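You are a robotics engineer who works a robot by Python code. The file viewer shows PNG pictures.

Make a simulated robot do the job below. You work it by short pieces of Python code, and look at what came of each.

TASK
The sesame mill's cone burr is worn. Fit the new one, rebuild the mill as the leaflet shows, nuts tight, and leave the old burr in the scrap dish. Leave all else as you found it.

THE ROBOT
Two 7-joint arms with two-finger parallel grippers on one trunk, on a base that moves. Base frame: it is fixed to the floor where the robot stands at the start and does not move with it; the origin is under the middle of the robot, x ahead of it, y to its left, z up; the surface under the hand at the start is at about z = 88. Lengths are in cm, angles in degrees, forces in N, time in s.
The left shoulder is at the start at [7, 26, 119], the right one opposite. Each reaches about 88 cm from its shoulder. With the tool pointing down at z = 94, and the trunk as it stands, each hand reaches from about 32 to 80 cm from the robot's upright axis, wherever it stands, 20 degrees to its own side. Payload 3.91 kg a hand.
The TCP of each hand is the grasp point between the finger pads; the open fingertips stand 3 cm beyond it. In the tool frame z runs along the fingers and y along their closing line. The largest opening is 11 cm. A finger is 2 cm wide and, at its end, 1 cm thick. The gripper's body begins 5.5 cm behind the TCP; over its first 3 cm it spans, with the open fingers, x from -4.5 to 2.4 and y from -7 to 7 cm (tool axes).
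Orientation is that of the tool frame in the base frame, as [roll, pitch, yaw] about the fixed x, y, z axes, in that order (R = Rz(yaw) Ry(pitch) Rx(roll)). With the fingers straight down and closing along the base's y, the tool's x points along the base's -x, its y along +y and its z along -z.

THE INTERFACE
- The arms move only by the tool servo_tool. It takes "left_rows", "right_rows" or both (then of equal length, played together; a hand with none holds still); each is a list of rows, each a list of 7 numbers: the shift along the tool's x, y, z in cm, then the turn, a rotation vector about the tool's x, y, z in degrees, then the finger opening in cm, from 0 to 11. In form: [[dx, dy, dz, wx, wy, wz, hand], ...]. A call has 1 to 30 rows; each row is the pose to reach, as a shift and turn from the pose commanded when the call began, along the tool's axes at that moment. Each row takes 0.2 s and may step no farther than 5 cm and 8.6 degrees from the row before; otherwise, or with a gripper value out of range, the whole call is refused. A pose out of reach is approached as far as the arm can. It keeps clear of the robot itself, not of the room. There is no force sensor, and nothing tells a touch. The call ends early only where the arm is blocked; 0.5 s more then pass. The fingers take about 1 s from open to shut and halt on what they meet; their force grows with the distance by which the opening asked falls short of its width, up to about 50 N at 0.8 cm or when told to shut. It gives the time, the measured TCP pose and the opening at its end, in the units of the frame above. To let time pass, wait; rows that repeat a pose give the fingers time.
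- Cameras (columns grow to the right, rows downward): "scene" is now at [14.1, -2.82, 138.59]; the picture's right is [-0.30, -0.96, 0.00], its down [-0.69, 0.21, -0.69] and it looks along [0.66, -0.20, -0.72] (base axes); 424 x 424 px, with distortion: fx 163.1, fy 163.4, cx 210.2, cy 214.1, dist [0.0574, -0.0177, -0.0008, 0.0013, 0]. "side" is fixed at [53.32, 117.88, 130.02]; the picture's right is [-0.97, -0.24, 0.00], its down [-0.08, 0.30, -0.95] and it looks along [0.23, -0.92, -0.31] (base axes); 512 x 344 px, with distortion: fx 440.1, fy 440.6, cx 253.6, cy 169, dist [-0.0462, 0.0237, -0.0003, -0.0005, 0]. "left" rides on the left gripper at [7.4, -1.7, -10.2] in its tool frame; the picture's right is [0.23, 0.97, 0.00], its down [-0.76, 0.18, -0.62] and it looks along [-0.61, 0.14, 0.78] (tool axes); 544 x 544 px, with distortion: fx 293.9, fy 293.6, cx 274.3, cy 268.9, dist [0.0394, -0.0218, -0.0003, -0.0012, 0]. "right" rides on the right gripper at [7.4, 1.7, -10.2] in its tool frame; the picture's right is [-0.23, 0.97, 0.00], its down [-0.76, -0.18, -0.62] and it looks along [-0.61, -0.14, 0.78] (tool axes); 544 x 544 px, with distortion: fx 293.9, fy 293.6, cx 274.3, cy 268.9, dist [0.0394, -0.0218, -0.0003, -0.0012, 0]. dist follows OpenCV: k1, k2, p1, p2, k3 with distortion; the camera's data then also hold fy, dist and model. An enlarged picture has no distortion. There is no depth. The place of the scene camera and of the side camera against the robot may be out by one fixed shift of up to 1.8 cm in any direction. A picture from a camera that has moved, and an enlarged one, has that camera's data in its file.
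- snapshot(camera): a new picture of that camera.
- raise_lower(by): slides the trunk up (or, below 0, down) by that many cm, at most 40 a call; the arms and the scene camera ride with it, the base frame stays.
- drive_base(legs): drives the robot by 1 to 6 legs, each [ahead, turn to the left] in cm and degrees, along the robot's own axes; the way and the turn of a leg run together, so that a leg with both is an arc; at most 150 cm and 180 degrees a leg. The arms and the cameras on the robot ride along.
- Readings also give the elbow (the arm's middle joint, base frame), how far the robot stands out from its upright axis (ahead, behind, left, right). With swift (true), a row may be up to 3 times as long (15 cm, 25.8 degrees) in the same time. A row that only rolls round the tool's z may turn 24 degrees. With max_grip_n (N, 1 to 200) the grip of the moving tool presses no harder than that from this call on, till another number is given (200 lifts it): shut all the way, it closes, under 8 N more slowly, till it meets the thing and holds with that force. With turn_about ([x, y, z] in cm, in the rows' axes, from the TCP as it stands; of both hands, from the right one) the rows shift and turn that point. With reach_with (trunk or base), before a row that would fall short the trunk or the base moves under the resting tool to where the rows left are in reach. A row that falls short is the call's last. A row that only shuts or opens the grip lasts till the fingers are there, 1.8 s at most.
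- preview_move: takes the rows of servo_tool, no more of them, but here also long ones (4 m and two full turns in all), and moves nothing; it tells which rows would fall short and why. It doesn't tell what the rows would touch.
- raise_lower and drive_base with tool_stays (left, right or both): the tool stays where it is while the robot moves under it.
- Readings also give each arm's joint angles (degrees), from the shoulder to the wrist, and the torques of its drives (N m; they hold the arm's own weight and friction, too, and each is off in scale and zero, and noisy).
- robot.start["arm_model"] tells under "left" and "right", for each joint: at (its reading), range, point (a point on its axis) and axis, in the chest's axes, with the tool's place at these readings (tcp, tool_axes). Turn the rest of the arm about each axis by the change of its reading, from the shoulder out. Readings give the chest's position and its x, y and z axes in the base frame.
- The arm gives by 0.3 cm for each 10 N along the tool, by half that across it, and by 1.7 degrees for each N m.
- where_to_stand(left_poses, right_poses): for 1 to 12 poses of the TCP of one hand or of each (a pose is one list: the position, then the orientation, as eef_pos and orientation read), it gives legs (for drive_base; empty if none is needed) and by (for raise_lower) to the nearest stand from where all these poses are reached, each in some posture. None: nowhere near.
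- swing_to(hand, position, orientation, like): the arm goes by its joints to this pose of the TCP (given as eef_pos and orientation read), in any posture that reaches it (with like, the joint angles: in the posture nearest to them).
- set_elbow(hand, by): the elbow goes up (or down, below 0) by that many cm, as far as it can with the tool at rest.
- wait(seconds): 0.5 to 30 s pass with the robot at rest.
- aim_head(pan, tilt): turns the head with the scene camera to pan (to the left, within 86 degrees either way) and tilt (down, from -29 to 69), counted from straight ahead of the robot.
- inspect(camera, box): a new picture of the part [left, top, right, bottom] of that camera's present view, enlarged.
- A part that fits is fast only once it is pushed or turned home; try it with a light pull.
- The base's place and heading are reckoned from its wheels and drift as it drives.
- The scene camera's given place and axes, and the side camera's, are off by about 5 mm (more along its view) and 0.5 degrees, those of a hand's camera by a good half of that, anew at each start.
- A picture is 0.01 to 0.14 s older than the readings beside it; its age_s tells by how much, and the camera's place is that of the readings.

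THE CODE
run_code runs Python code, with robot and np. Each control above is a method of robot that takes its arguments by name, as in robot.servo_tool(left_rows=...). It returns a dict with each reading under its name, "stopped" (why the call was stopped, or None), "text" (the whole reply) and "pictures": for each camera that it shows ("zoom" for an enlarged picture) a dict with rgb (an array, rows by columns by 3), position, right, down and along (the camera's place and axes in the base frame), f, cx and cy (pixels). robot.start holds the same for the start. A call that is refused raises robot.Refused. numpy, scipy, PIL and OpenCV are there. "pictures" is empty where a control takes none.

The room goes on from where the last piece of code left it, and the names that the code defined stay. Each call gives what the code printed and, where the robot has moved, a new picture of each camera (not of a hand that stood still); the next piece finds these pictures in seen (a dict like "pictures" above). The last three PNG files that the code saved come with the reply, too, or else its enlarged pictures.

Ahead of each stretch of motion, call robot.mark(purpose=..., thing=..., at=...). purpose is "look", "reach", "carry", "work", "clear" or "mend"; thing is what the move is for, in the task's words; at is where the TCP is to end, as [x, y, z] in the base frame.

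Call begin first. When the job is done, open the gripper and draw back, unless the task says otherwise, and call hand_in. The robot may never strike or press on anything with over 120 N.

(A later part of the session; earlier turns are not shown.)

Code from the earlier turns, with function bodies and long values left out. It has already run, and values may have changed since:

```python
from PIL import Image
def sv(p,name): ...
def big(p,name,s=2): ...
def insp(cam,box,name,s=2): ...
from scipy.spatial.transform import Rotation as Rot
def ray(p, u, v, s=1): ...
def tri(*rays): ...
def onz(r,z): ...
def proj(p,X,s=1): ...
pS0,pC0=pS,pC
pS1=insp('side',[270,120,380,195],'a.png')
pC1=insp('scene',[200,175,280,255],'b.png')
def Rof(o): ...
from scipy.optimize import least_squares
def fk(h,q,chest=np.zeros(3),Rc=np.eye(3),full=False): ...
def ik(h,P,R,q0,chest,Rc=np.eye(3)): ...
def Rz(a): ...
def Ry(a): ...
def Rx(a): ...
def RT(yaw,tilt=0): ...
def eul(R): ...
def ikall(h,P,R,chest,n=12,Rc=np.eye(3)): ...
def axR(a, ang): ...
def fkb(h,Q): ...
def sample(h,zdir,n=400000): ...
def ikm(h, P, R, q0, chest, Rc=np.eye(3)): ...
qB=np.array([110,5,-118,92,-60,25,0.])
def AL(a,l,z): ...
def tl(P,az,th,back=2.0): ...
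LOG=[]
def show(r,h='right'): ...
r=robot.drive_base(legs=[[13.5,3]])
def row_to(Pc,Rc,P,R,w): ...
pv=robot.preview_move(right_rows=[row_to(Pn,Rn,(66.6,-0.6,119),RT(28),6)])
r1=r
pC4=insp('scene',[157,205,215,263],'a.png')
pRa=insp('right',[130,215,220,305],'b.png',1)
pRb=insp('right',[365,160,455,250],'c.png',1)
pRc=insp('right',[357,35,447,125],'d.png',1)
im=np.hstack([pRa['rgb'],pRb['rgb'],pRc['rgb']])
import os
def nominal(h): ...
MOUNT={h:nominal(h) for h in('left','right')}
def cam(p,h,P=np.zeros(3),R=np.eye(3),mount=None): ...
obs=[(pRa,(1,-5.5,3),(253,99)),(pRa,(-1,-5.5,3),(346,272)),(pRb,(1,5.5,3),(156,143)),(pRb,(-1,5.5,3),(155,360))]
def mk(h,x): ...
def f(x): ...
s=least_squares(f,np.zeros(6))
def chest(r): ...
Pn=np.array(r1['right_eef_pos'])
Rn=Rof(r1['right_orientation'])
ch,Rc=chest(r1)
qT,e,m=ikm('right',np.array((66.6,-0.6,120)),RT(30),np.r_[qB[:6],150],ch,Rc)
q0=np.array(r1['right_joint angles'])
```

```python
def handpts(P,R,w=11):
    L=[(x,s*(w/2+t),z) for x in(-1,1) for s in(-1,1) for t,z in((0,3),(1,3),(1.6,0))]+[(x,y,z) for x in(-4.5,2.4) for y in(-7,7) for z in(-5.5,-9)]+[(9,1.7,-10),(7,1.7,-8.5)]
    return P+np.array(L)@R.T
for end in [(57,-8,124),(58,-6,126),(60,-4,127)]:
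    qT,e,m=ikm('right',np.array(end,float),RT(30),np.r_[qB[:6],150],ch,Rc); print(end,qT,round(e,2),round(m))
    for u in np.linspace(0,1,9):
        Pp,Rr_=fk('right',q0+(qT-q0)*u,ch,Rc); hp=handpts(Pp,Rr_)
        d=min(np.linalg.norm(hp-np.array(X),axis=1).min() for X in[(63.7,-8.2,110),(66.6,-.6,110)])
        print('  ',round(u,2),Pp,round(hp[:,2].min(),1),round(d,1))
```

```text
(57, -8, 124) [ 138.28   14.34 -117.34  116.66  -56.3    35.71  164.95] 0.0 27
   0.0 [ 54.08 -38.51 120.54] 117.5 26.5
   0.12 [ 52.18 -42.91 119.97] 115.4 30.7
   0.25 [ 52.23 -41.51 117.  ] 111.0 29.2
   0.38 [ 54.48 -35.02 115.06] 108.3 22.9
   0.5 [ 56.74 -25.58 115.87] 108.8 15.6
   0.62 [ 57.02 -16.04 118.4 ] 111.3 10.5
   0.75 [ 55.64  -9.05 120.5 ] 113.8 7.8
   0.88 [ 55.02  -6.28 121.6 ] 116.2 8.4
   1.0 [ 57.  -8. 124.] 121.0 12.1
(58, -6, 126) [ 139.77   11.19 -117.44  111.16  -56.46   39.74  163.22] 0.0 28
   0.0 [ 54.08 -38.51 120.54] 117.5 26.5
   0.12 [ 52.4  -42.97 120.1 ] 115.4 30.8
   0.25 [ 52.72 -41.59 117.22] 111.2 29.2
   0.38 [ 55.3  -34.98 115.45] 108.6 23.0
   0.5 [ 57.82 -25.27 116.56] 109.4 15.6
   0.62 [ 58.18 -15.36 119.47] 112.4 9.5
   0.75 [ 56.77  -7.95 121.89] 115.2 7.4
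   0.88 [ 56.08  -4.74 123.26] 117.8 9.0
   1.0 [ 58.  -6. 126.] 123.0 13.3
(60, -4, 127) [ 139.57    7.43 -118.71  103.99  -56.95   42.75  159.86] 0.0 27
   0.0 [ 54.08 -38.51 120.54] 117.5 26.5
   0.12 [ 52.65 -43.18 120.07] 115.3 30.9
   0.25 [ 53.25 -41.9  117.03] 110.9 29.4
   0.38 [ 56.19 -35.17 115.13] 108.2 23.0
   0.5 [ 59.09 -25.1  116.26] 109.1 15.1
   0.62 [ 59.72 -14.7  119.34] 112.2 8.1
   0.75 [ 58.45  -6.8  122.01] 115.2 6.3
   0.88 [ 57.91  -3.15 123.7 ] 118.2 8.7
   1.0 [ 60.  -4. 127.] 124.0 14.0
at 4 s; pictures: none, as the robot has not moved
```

```python
robot.mark(purpose='reach',thing='top nut of the sesame mill',at=[66.6,-0.6,112.5])
end=np.array((58,-6,126.))
qT,e,m=ikm('right',end,RT(30),np.r_[qB[:6],150],ch,Rc)
r=robot.swing_to(hand='right',position=end.tolist(),orientation=eul(RT(30)).tolist(),like=qT.tolist()); show(r)
CMD={'right':[end,RT(30),11.0],'left':[np.array(r['left_eef_pos']),Rof(r['left_orientation']),11.0]}
print(r['text'])
```

```text
Traceback (most recent call last):
  File "code20", line 5, in <module>
    r=robot.swing_to(hand='right',position=end.tolist(),orientation=eul(RT(30)).tolist(),like=qT.tolist()); show(r)
Refused: it found no way there; nothing moved
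at 4 s; pictures: scene, side
```

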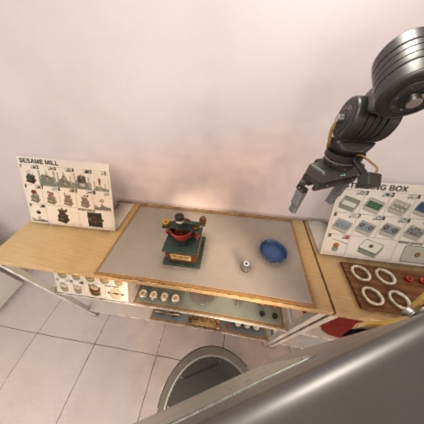

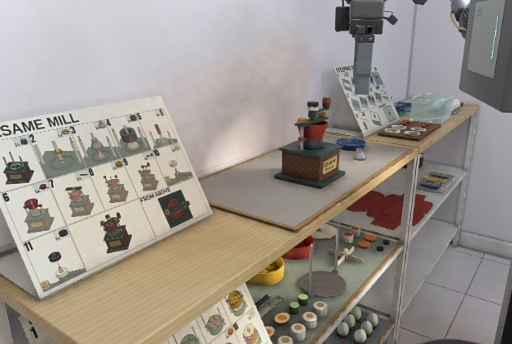

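```python
def ikfix(h,P,R,q0,chest,Rc,j3):
    q0=np.array(q0,float); idx=[0,1,3,4,5,6]
    def f(x):
        q=q0.copy(); q[idx]=x; q[2]=j3
        p,r=fk(h,q,chest,Rc); return np.r_[p-P,np.degrees(Rot.from_matrix(r@R.T).as_rotvec())*0.3]
    s=least_squares(f,q0[idx]); q=q0.copy(); q[idx]=s.x; q[2]=j3
    return q,np.linalg.norm(s.fun)
for end in [(58,-6,126),(57,-8,128),(55,-10,127),(56,-8,130)]:
  for j3 in (-105,-117,-130,-140):
    q,e=ikfix('right',np.array(end,float),RT(32),qT,ch,Rc,j3)
    path=[fk('right',q0+(q-q0)*u,ch,Rc) for u in np.linspace(0,1,21)]
    d=min(np.linalg.norm(handpts(*pp)-np.array(X),axis=1).min() for pp in path for X in[(63.7,-8.2,110),(66.6,-.6,110)])
    print(end,q.round(0),round(e,2),'minz',round(min(p[0][2] for p in path),1),'clear',round(d,1))
```

```text
(58, -6, 126) [ 132.   14. -105.  110.  -71.   37.  158.] 0.0 minz 114.8 clear 7.4
(58, -6, 126) [ 139.   11. -117.  111.  -57.   40.  161.] 0.0 minz 115.4 clear 7.3
(58, -6, 126) [ 147.    7. -130.  112.  -40.   42.  165.] 0.0 minz 116.0 clear 7.4
(58, -6, 126) [ 153.    2. -140.  113.  -26.   44.  169.] 0.0 minz 116.3 clear 7.7
(57, -8, 128) [ 135.   17. -105.  112.  -72.   39.  157.] 0.0 minz 115.8 clear 9.6
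(57, -8, 128) [ 143.   14. -117.  113.  -58.   42.  160.] 0.0 minz 116.3 clear 9.0
(57, -8, 128) [ 151.   10. -130.  114.  -41.   44.  164.] 0.0 minz 116.7 clear 8.8
(57, -8, 128) [ 156.    5. -140.  115.  -27.   46.  167.] 0.0 minz 117.0 clear 8.8
(55, -10, 127) [ 136.   20. -105.  119.  -69.   38.  162.] 0.0 minz 116.1 clear 11.0
(55, -10, 127) [ 144.   18. -117.  120.  -56.   40.  164.] 0.0 minz 116.6 clear 10.3
(55, -10, 127) [ 152.   13. -130.  121.  -41.   41.  166.] 0.0 minz 116.9 clear 10.0
(55, -10, 127) [ 157.    8. -140.  121.  -28.   42.  168.] 0.0 minz 117.1 clear 9.9
(56, -8, 130) [ 138.   17. -105.  112.  -71.   42.  158.] 0.0 minz 116.7 clear 10.8
(56, -8, 130) [ 146.   14. -117.  114.  -57.   45.  161.] 0.0 minz 117.2 clear 10.3
(56, -8, 130) [ 154.   10. -130.  114.  -40.   47.  165.] 0.0 minz 117.6 clear 10.0
(56, -8, 130) [ 159.    5. -140.  115.  -26.   49.  168.] 0.0 minz 117.7 clear 10.0
at 4 s; pictures: none, as the robot has not moved
```

```python
robot.mark(purpose='reach',thing='top nut of the sesame mill',at=[66.6,-0.6,112.5])
for end,j3 in [((57,-8,128.),-122),((56,-8,130.),-125)]:
    end=np.array(end)
    qT,e=ikfix('right',end,RT(32),qT,ch,Rc,j3)
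    try:
        r=robot.swing_to(hand='right',position=end.tolist(),orientation=eul(RT(32)).tolist(),like=qT.tolist()); show(r)
        CMD={'right':[end,RT(32),11.0],'left':[np.array(r['left_eef_pos']),Rof(r['left_orientation']),11.0]}
        print(r['text']); break
    except robot.Refused as ex: print(end,ex)
```

```text
[ 57.  -8. 128.] it found no way there; nothing moved
[ 56.  -8. 130.] it found no way there; nothing moved
at 4 s; pictures: scene, side
```

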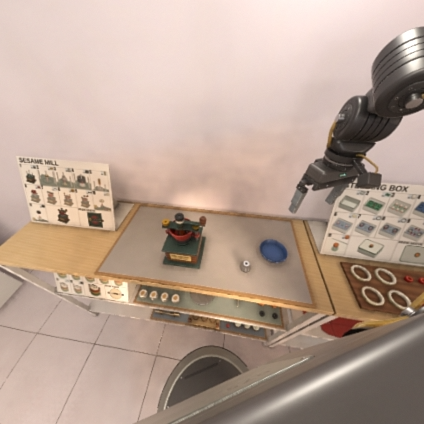

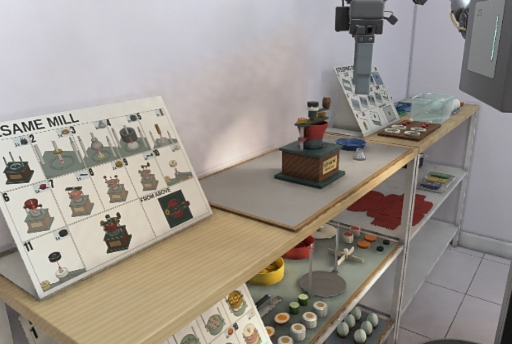

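```python
robot.mark(purpose='reach',thing='top nut of the sesame mill',at=[66.6,-0.6,112.5])
done=False
for end,yaw,j3 in [((57,-8,128.),55,-122),((57,-8,128.),55,None),((56,-10,133.),55,-122),((56,-10,133.),55,None)]:
    end=np.array(end)
    qT,e=ikfix('right',end,RT(yaw),qT,ch,Rc,j3 or -122)
    kw={'like':qT.tolist()} if j3 else {}
    try:
        r=robot.swing_to(hand='right',position=end.tolist(),orientation=eul(RT(yaw)).tolist(),**kw); show(r)
        CMD={'right':[end,RT(yaw),11.0],'left':[np.array(r['left_eef_pos']),Rof(r['left_orientation']),11.0]}
        print(end,yaw,j3,r['text']); break
    except robot.Refused as ex: print(end,yaw,j3,qT.round(0),ex)
```

```text
[ 57.  -8. 128.] 55 -122 [ 146.   13. -122.  114.  -52.   43.  139.] it found no way there; nothing moved
[ 57.  -8. 128.] 55 None [ 146.   13. -122.  114.  -52.   43.  139.] it found no way there; nothing moved
[ 56. -10. 133.] 55 -122 [ 152.   15. -122.  112.  -55.   50.  134.] it found no way there; nothing moved
[ 56. -10. 133.] 55 None [ 152.   15. -122.  112.  -55.   50.  134.] it found no way there; nothing moved
at 4 s; pictures: scene, side
```

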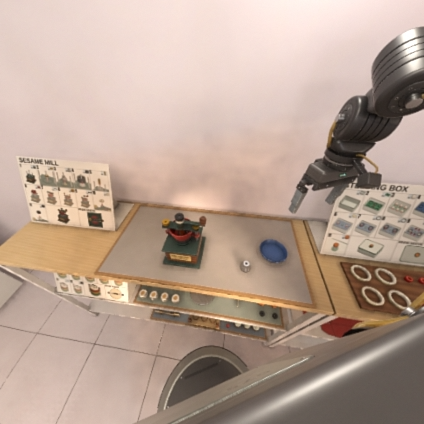

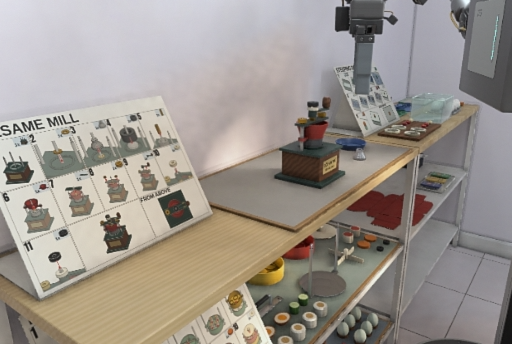

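```python
robot.mark(purpose='reach',thing='top nut of the sesame mill',at=[66.6,-0.6,112.5])
qT,e=ikfix('right',np.array((57,-8,128.)),RT(35),qT,ch,Rc,-122)
for u in (0.9,0.8,0.7,0.6,0.52):
    q=q0+(qT-q0)*u; Pp,Rp=fk('right',q,ch,Rc)
    try:
        r=robot.swing_to(hand='right',position=Pp.tolist(),orientation=eul(Rp).tolist(),like=q.tolist()); show(r)
        CMD={'right':[Pp,Rp,11.0],'left':[np.array(r['left_eef_pos']),Rof(r['left_orientation']),11.0]}
        print(u,q.round(0),Pp,eul(Rp),r['text']); break
    except robot.Refused as ex: print(u,q.round(0),Pp,ex)
```

```text
0.9 [ 129.   25. -108.  115.  -52.   42.  158.] [ 55.22  -5.99 125.25] it found no way there; nothing moved
0.8 [113.  37. -94. 117. -53.  40. 157.] [ 55.11  -6.82 124.1 ] it found no way there; nothing moved
t 8.4 stopped None | right [56.26, -10.67, 122.74] [129.4, 3.0, -154.6] w 11.01
   q [94.8, 48.8, -76.6, 118.1, -55.8, 38.2, 156.2] tau [17.06, -1.28, 8.39, -0.32, 1.07, 0.28, 0.09] chest [13.4, 0.25, 130.91] base [13.05, 0.84, 3.4]
0.7 [ 96.  49. -80. 118. -54.  39. 156.] [ 56.3  -10.62 122.77] [ 129.25    3.21 -154.6 ] t: 8.4
left_eef_pos: [54.1, 44.85, 122.99]
left_orientation: [-179.9, -0.2, -176.8]
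left_gripper_width: 10.98
left_joint angles: [-21.3, 140.1, 17.8, 116.7, -55.5, 34.4, 145.4]
left_joint torques: [13.66, 10.25, 5.29, -2.55, 0.06, 0.13, -0.07]
left_elbow: [31.28, 50.73, 157.54]
right_eef_pos: [56.26, -10.67, 122.74]
right_orientation: [129.4, 3.0, -154.6]
right_gripper_width: 11.01
right_joint angles: [94.8, 48.8, -76.6, 118.1, -55.8, 38.2, 156.2]
right_joint torques: [17.06, -1.28, 8.39, -0.32, 1.07, 0.28, 0.09]
right_elbow: [50.58, -49.96, 133.93]
trunk travel left (down, up): [-82.0, 12.0]
robot x, y, heading: [13.05, 0.84, 3.4]
stands out: [52.4, 28.4, 57.7, 59.7]
chest position: [13.4, 0.25, 130.91]
chest axes: [[0.9984, 0.0566, -0.0001], [-0.0566, 0.9984, 0.0001], [0.0001, 0.0, 1.0]]
head pan, tilt: [-17.2, 46.4]
at 8 s; pictures: scene, right, side
```

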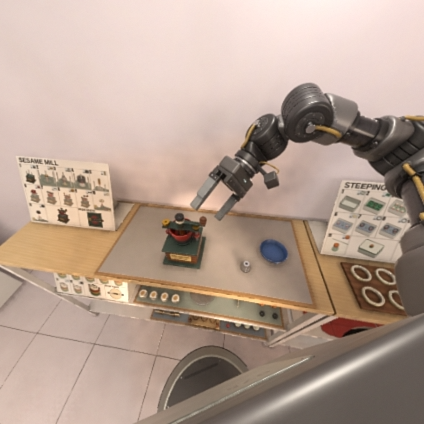

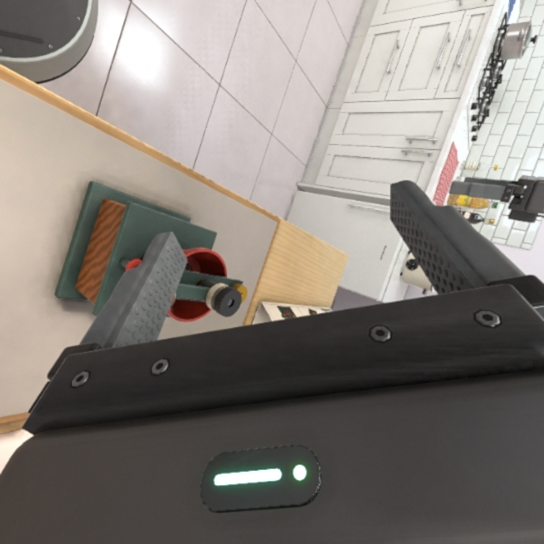

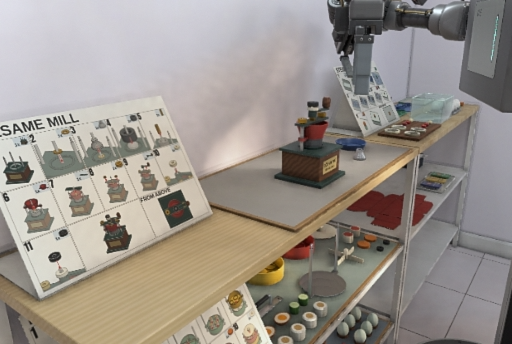

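```python
from scipy.spatial.transform import Slerp
VIEWS={}
def grab(name,h,X,half=45,s=1,fn=None):
    # enlarged hand picture round the base point X, with my own camera pose
    P,R,w=CMD[h]; full=cam(robot.start['pictures'][h],h,P,R)
    u,v=proj(full,X)[0]; u=min(max(u,half),544-half); v=min(max(v,half),544-half)
    p=robot.inspect(camera=h,box=[int(u-half),int(v-half),int(u+half),int(v+half)])['pictures']['zoom']
    p=cam(p,h,P,R); p['P']=P.copy(); p['R']=R.copy(); p['h']=h; VIEWS[name]=p
    if fn: big(p,fn,s)
    return p
grab('b0','right',(66.6,-0.6,109),45,1,'a.png')
def plan(h,wps,T=0.4,start=None):
    P0,R0_,w0=start or CMD[h]; ts=[0]; Ps=[np.array(P0,float)]; Rs=[R0_]; ws=[w0]
    for wp in wps:
        P=np.array(wp.get('P',Ps[-1]),float); R=wp.get('R',Rs[-1]); w=wp.get('w',ws[-1])
        ang=np.degrees(np.linalg.norm(Rot.from_matrix(Rs[-1].T@R).as_rotvec()))
        dt=max(np.linalg.norm(P-Ps[-1])/wp.get('v',20),ang/wp.get('om',40),abs(w-ws[-1])/9,wp.get('dt',0.02))
        ts.append(ts[-1]+dt); Ps.append(P); Rs.append(R); ws.append(w)
    tot=ts[-1]+T; n=int(np.ceil(tot/0.2-1e-6)); k=(n*0.2-T)/ts[-1]; ts=np.array(ts)*k
    sl=Slerp(ts,Rot.from_matrix(np.array(Rs))); Ps=np.array(Ps); out=[]
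    for i in range(1,n+1):
        tt=np.clip(np.linspace(i*0.2-T,i*0.2,9),0,ts[-1])
        out.append((np.array([np.interp(tt,ts,Ps[:,j]).mean() for j in range(3)]),sl(tt).mean().as_matrix(),float(np.interp(tt,ts,ws).mean())))
    out[-1]=(Ps[-1],Rs[-1],ws[-1])
    return out
def rows_of(h,poses):
    Pc,Rc_,_=CMD[h]; return [row_to(Pc,Rc_,P,R,min(11,max(0,w))) for P,R,w in poses]
RES={'left':[],'right':[]}
def after(r,h):
    P,R,_=CMD[h]; d=np.array(r[h+'_eef_pos'])-P; a=np.degrees(Rot.from_matrix(Rof(r[h+'_orientation'])@R.T).as_rotvec())
    RES[h].append(np.r_[d,a]); LOG.append({k:v for k,v in r.items() if k not in('pictures','text')})
    print(f"t {r['t']} stop {r['stopped']} | {h} cmd {P} dP {d} dR {a} w {r[h+'_gripper_width']}\n    q {r[h+'_joint angles']} tau {r[h+'_joint torques']} chest {r['chest position']}")
def play(h,poses,**kw):
    global LAST
    for i in range(0,len(poses),30):
        part=poses[i:i+30]
        r=robot.servo_tool(**{h+'_rows':rows_of(h,part)},**kw); LAST=r
        CMD[h]=[part[-1][0].copy(),part[-1][1].copy(),part[-1][2]]; after(r,h)
        if r['stopped'] or 'short' in r['text']: print('!!!',r['text'][:600]); raise RuntimeError('stopped')
    return r
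def prev(h,poses):
    if len(poses)>30: poses=[poses[i] for i in np.linspace(0,len(poses)-1,30).round().astype(int)]
    t=robot.preview_move(**{h+'_rows':rows_of(h,poses)})['text']; print('preview:',t); return t
def go(h,wps,T=0.4,**kw):
    poses=plan(h,wps,T); t=prev(h,poses)
    if 'short' in t: raise RuntimeError('would fall short')
    return play(h,poses,**kw)
ps=plan('right',[dict(P=(63,-4,121),R=RT(30),w=5.5),dict(P=(66.6,-0.6,117),v=10)])
print(len(ps)); prev('right',ps)
print([round(handpts(P,R,w)[:,2].min(),1) for P,R,w in ps])
```

```text
12
preview: every row is in reach
[np.float64(115.9), np.float64(116.1), np.float64(116.5), np.float64(116.8), np.float64(117.2), np.float64(117.5), np.float64(117.8), np.float64(117.4), np.float64(116.4), np.float64(115.2), np.float64(114.3), np.float64(114.0)]
at 8 s; pictures: scene, side, a.png
```

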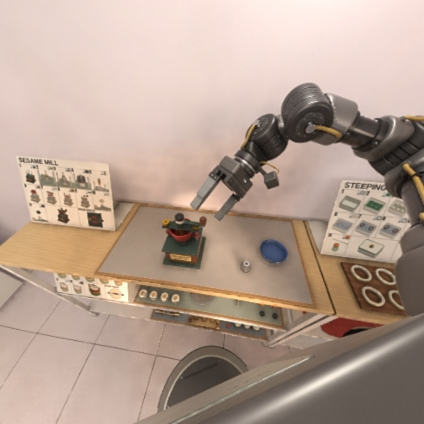

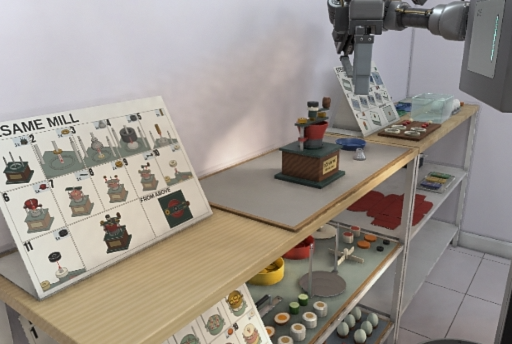

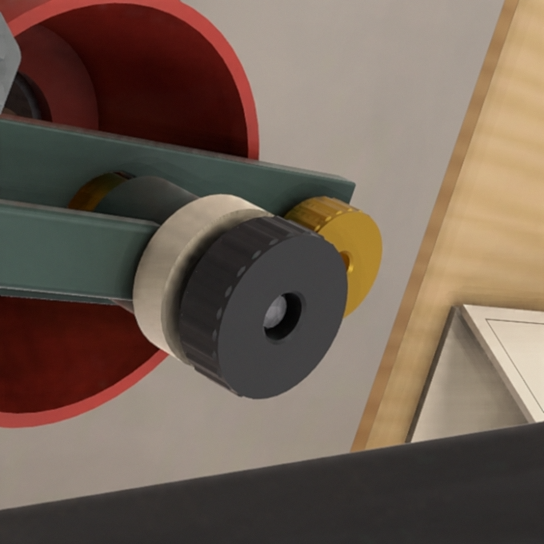

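```python
r=play('right',ps)
grab('b1','right',(66.6,-0.6,109),68,2,'a.png')
pS4=insp('side',[280,65,365,150],'b.png')
```

```text
t 11.5 stop None | right cmd [ 66.6  -0.6 117. ] dP [ 0.22  0.21 -0.21] dR [ 0.04  0.14 -0.1 ] w 5.5
    q [118.7, 2.1, -113.0, 87.3, -69.6, 29.8, 148.0] tau [20.87, 3.18, 6.79, -2.21, -0.13, 0.0, 0.05] chest [13.4, 0.29, 130.92]
at 12 s; pictures: scene, right, side, a.png, b.png
```

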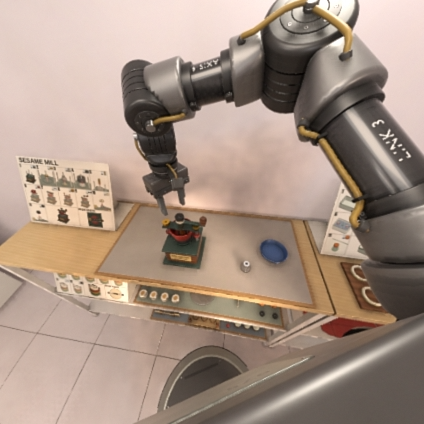

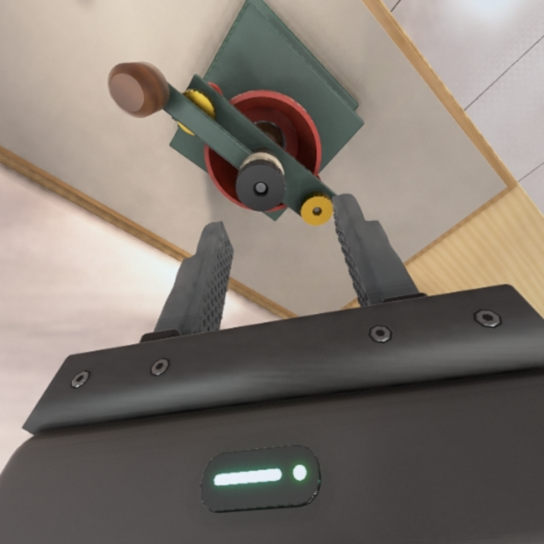

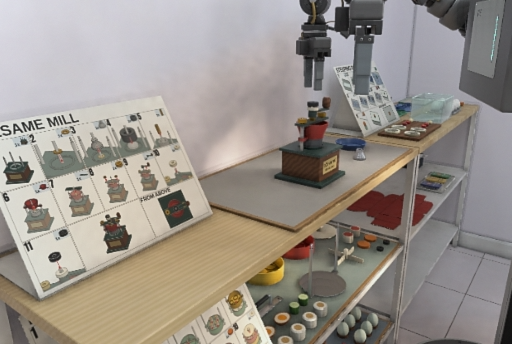

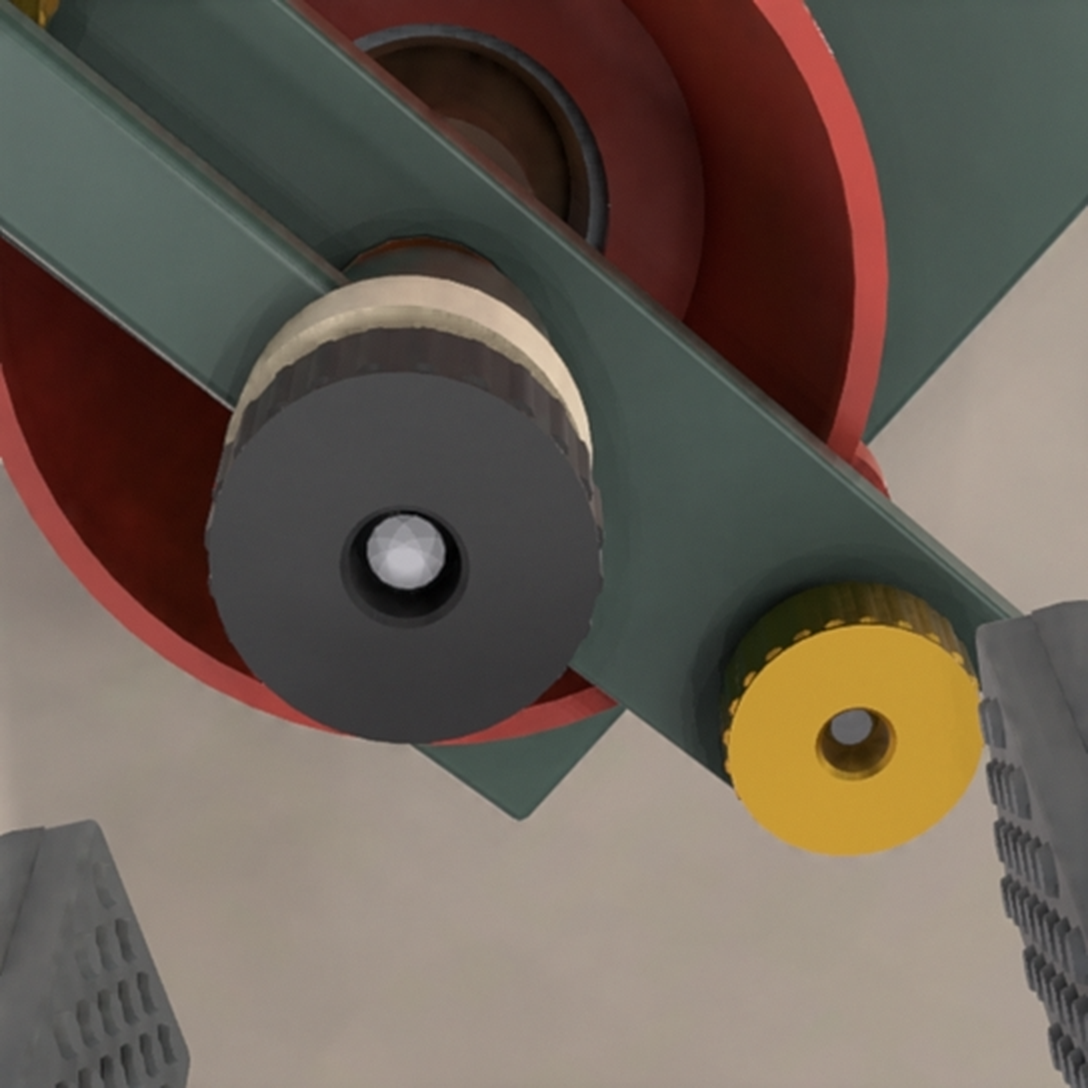

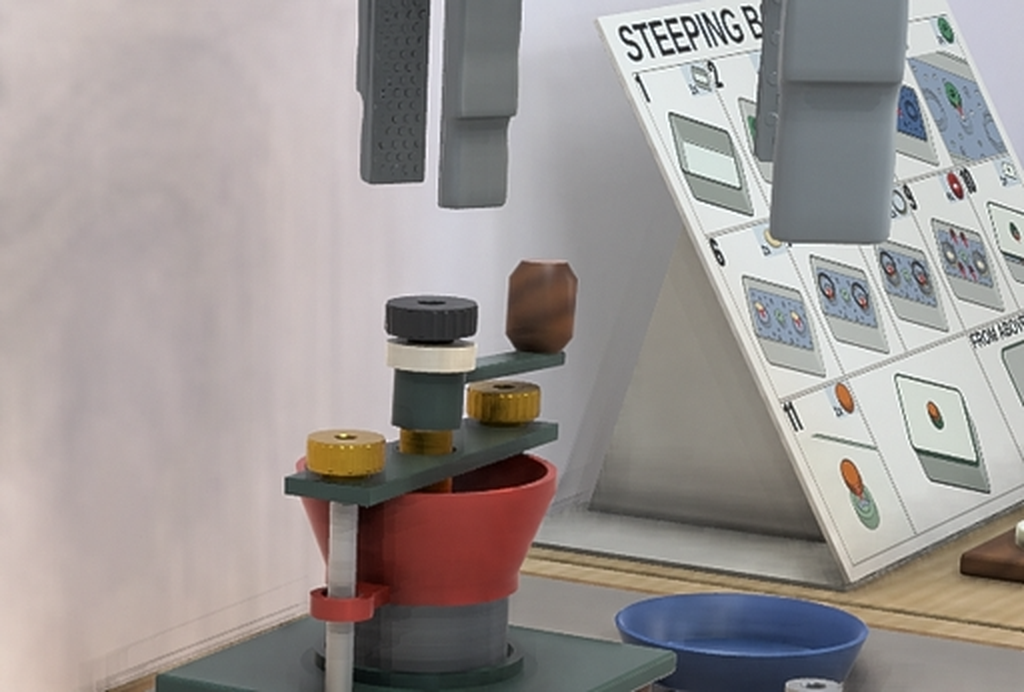

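```python
b1=VIEWS['b1']; b0=VIEWS['b0']
def h2(uv,s=2): return (np.array(uv)+0.5)/s-0.5
obs+= [(b1,(1,-2.75,3),h2((95,820))),(b1,(-1,-2.75,3),h2((191,1057))),(b1,(1,2.75,3),h2((976,627)))]
def f(x):
    # x[6]: half width of pad, x[7]: tip z offset, x[8]: pad face offset
    res=[(proj(cam(p,'right',mount=mk('right',x)),(X[0]*(1+x[6]),X[1]+np.sign(X[1])*x[8],X[2]+x[7]))[0]-uv)/(p['f']/900) for p,X,uv in obs]
    return np.r_[np.concatenate(res),x[:3]/0.2,x[3:6]/0.25,x[6]/0.08,x[7]/0.05,x[8]/0.05]
s=least_squares(f,np.zeros(9)); print(s.x.round(3),s.fun)
MOUNT['right']=mk('right',s.x)
def V(n): p=VIEWS[n]; return cam(p,p['h'],p['P'],p['R'])
P,R,w=CMD['right']
print(proj(pS4,[P+R@np.array([x,y,3]) for y in(-2.75,2.75) for x in (-1,1)],2))
print('tri',*tri(ray(V('b1'),405,566,2),ray(V('b0'),283,316)))
for z in(109.8,110.0,110.2,110.4): print(z,onz(ray(V('b1'),405,566,2),z),onz(ray(V('b1'),856,743,2),z-3.63),proj(pS4,onz(ray(V('b1'),405,566,2),z),2))
```

```text
[ 0.21 -0.17 -0.15  0.02  0.01  0.26 -0.03  0.01  0.06] [ 0.13 -0.19 -0.7   0.06  0.34  0.52  0.11 -0.47  0.44 -0.9   0.18  0.78 -0.63  0.19  1.07 -0.83 -0.73  0.07  0.02  1.04 -0.38  0.18  1.26]
[[379.34 192.88]
 [434.56 190.71]
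 [444.88 214.93]
 [502.21 212.56]]
tri [ 66.47  -1.8  110.5 ] [0.01, 0.01]
109.8 [ 66.76  -1.74 109.8 ] [ 68.82   3.31 106.17] [[433.66 323.75]]
110.0 [ 66.67  -1.76 110.  ] [ 68.73   3.25 106.37] [[436.51 317.84]]
110.2 [ 66.59  -1.77 110.2 ] [ 68.64   3.19 106.57] [[439.37 311.93]]
110.4 [ 66.5   -1.79 110.4 ] [ 68.55   3.13 106.77] [[442.24 306.02]]
at 12 s; pictures: none, as the robot has not moved
```

```python
C0=np.array([66.59,-1.77]); ZN=110.2
def at(xy,z): return np.array([xy[0],xy[1],z],float)
robot.mark(purpose='reach',thing='top nut',at=at(C0,112.35).tolist())
r=go('right',[dict(P=at(C0,114.5),R=RT(14),w=4.4,v=8),dict(P=at(C0,112.35),v=6)])
grab('b2','right',at(C0,110),68,2,'a.png')
pS4=insp('side',[280,65,365,150],'b.png')
```

```text
preview: every row is in reach
t 13.3 stop None | right cmd [ 66.59  -1.77 112.35] dP [ 0.05  0.13 -0.03] dR [-0.05  0.19  0.2 ] w 4.42
    q [113.2, 4.3, -112.7, 89.9, -69.3, 23.3, 164.3] tau [21.3, 1.87, 6.8, -2.22, -0.12, 0.17, -0.01] chest [13.41, 0.28, 130.9]
at 13 s; pictures: scene, right, side, a.png, b.png
```

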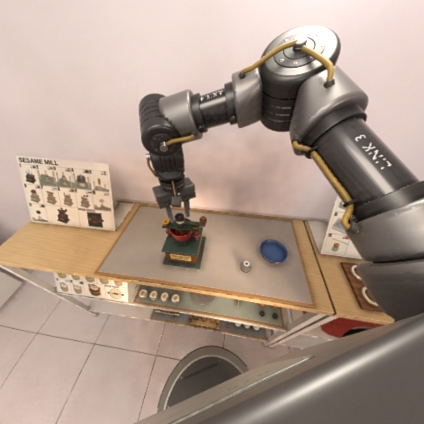

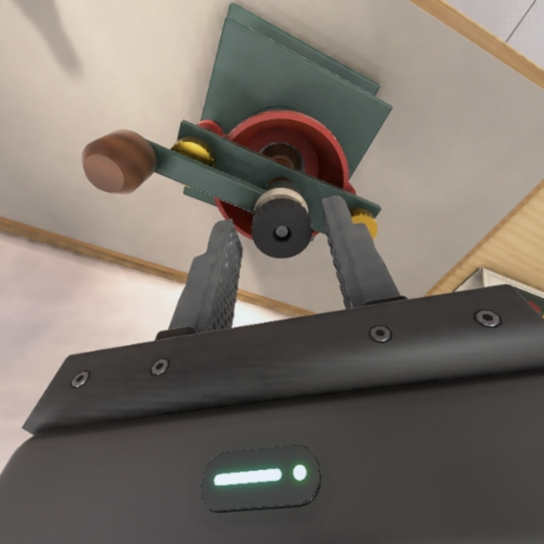

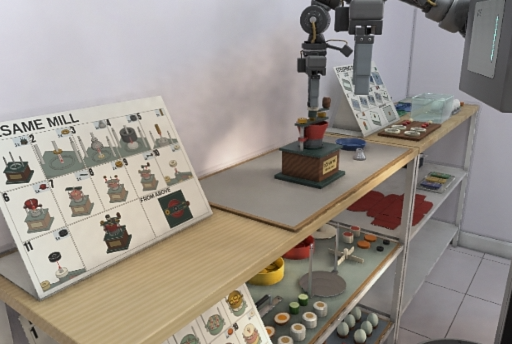

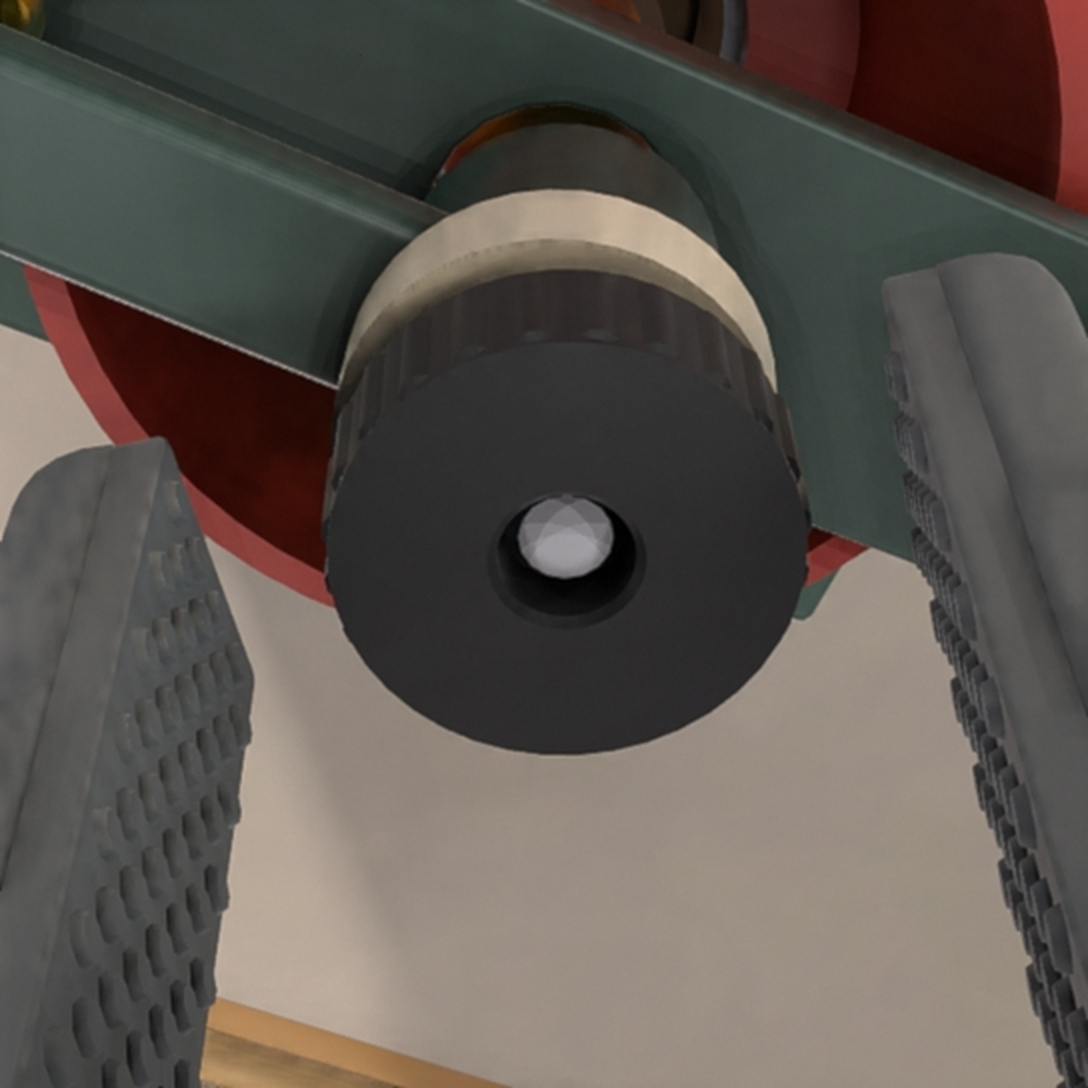

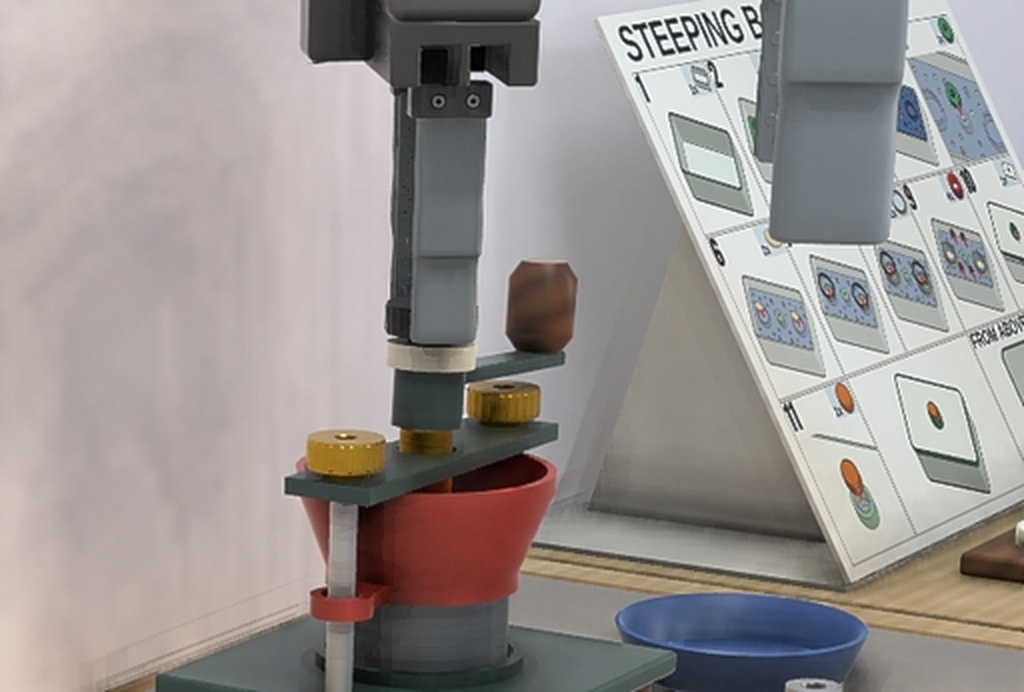

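```python
obs+= [(VIEWS['b2'],(1,-2.21,3),h2((165,436))),(VIEWS['b2'],(-1,-2.21,3),h2((255,682))),(VIEWS['b2'],(1,2.21,3),h2((884,279)))]
s=least_squares(f,np.zeros(9)); print(s.x.round(3),s.fun)
MOUNT['right']=mk('right',s.x)
print('tri',*tri(ray(V('b1'),405,566,2),ray(V('b2'),568,560,2)))
for z in(110.0,110.1,110.2,110.3): print(z,onz(ray(V('b1'),405,566,2),z),onz(ray(V('b2'),568,560,2),z))
def circ(p,pts,z,s=2):
    X=np.array([onz(ray(p,u,v,s),z)[:2] for u,v in pts]); A=np.c_[2*X,np.ones(len(X))]; c=np.linalg.lstsq(A,(X**2).sum(1),rcond=None)[0]
    r=np.sqrt(c[2]+c[0]**2+c[1]**2); return c[:2],round(r,3),np.abs(np.linalg.norm(X-c[:2],axis=1)-r).max().round(3)
print(circ(V('b2'),[(329,560),(805,545),(565,755),(565,342),(400,700),(740,690)],110.2),circ(V('b1'),[(211,560),(600,560),(400,743),(405,371)],110.2))
P,R,w=CMD['right']
print(proj(pS4,[P+R@np.array([x,3.0,3]) for x in (-1,1)],2))
```

```text
[ 0.25 -0.17 -0.21 -0.03  0.01  0.25 -0.02  0.01  0.09] [ 0.24 -0.17 -0.51  0.3   0.42  0.44  0.17 -0.33 -0.15 -0.75 -0.32  1.13  0.39 -0.07  0.37 -0.26  0.47 -0.84 -1.2   0.53  1.27 -0.86 -1.06 -0.11  0.06  0.99
 -0.29  0.27  1.81]
tri [ 66.66  -1.72 110.04] [0.05, 0.05]
110.0 [ 66.66  -1.76 110.  ] [ 66.7   -1.66 110.  ]
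110.1 [ 66.62  -1.77 110.1 ] [ 66.63  -1.67 110.1 ]
110.2 [ 66.57  -1.78 110.2 ] [ 66.57  -1.67 110.2 ]
110.3 [ 66.53  -1.79 110.3 ] [ 66.51  -1.67 110.3 ]
(array([66.59, -1.68]), np.float64(1.492), np.float64(0.011)) (array([66.58, -1.77]), np.float64(1.497), np.float64(0.004))
[[419.34 352.89]
 [480.27 352.91]]
at 13 s; pictures: none, as the robot has not moved
```

```python
def grip(h,w,P=None,**kw):
    P0,R,_=CMD[h]
    return play(h,[(np.array(P0 if P is None else P,float),R,w)],**kw)
def twist_poses(h,deg,dz=0,step=23,w=None,start=None,dxy=(0,0)):
    P0,R0_,w0=start or CMD[h]; a=abs(deg)
    n=1
    while True:
        prof=np.minimum(1,np.minimum(np.arange(1,n+1),np.arange(n,0,-1))*0.55)
        if prof.sum()*step>=a: break
        n+=1
    u=np.cumsum(prof)/prof.sum()
    return [(P0+np.array([dxy[0],dxy[1],dz])*k,Rz(deg*k)@R0_,w0 if w is None else w) for k in u]
C0=np.array([66.59,-1.70])
grip('right',0,at(C0,112.35))
robot.mark(purpose='work',thing='top nut: unscrew',at=at(C0,112.35).tolist())
r=play('right',twist_poses('right',18,0,step=7))
grab('b3','right',at(C0,110),68,2,'a.png')
pS4=insp('side',[270,85,380,195],'b.png')
```

```text
t 14.5 stop None | right cmd [ 66.59  -1.7  112.35] dP [ 0.    0.02 -0.02] dR [-0.05  0.19  0.2 ] w 2.86
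    q [113.1, 4.3, -112.6, 90.0, -69.3, 23.3, 164.4] tau [20.88, 2.21, 6.31, -2.16, -0.62, 0.19, 0.01] chest [13.46, 0.61, 130.97]
t 15.6 stop None | right cmd [ 66.59  -1.7  112.35] dP [ 0.01  0.   -0.01] dR [-0.22 -0.02 -0.3 ] w 2.86
    q [114.8, 3.5, -115.5, 90.5, -66.2, 24.7, 148.1] tau [20.86, 1.07, 6.9, -1.94, 0.15, 0.2, -0.16] chest [13.44, 0.57, 130.96]
at 16 s; pictures: scene, right, side, a.png, b.png
```

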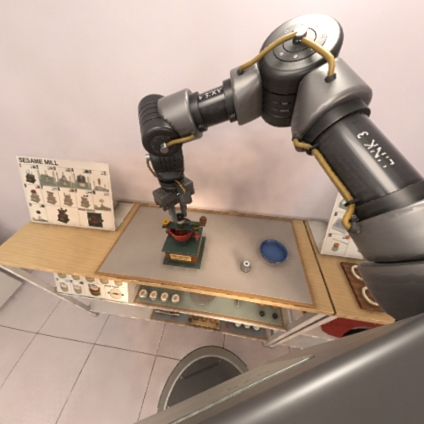

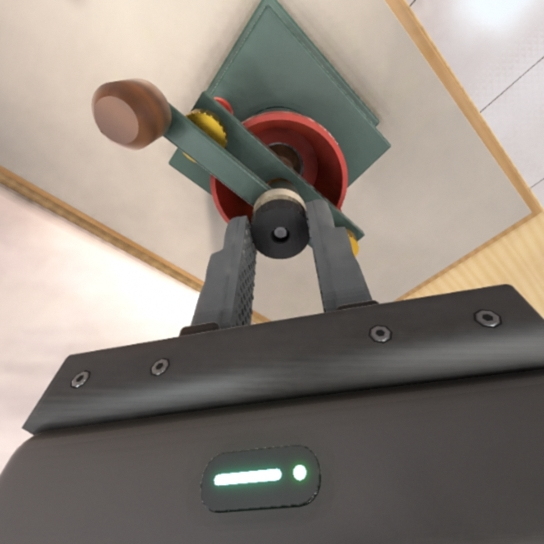

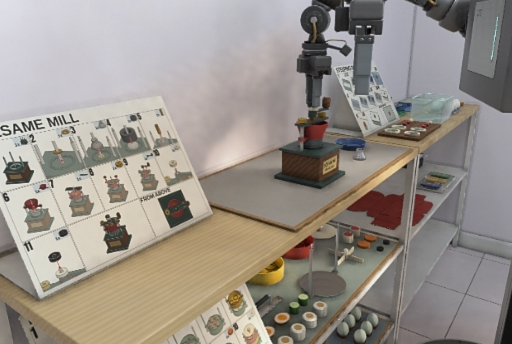

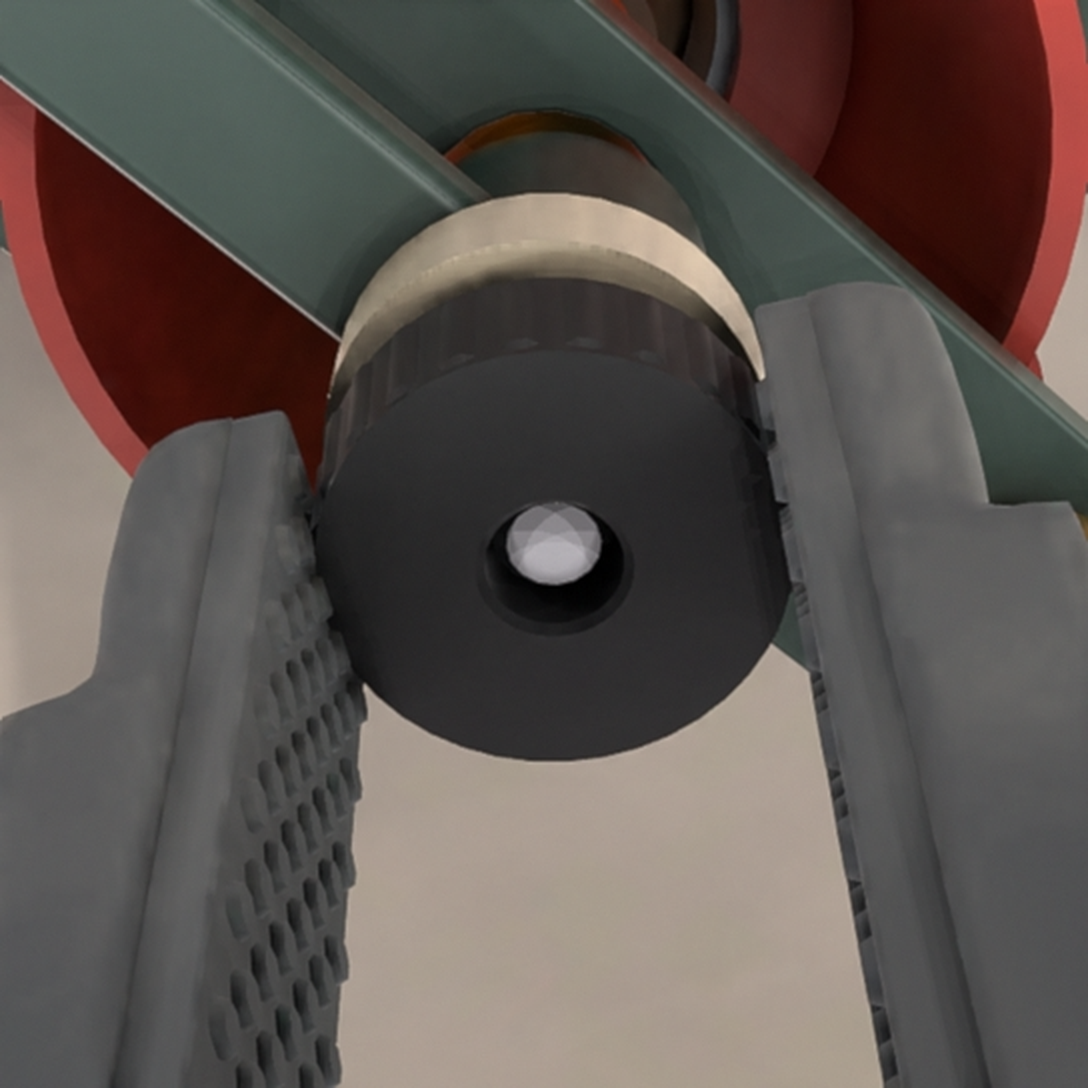

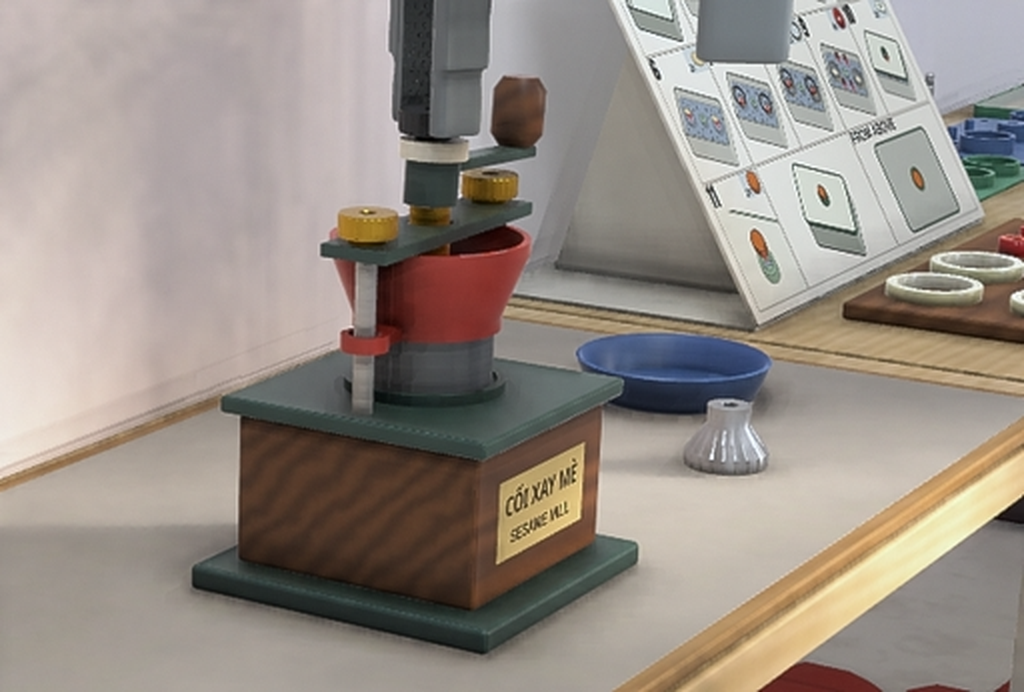

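```python
ps=twist_poses('right',306,0.2); print(len(ps)); prev('right',ps)
r=play('right',ps)
grab('b4','right',at(C0,110),68,2,'a.png')
pS5=insp('side',[285,92,345,152],'b.png')
```

```text
15
preview: right hand would fall short: row 9, 10, 11, 12, 13, 14, 15 (row 9: joint 5, 7 at its end (1 is at the shoulder); short by 0.1 cm and 143.0 degrees; another posture of the arm reaches the last pose; with reach_with the robot looks for a place from which the rows are in reach)
t 18.9 stop None | right cmd [ 66.59  -1.7  112.55] dP [ 0.12  0.16 -0.11] dR [ 0.  -0.   0.3] w 2.86
    q [123.4, -0.7, -130.5, 93.9, -47.1, 30.9, -150.7] tau [20.36, 2.99, 4.55, -1.82, -0.49, 0.84, 0.02] chest [13.39, 0.5, 130.8]
at 19 s; pictures: scene, right, side, a.png, b.png
```

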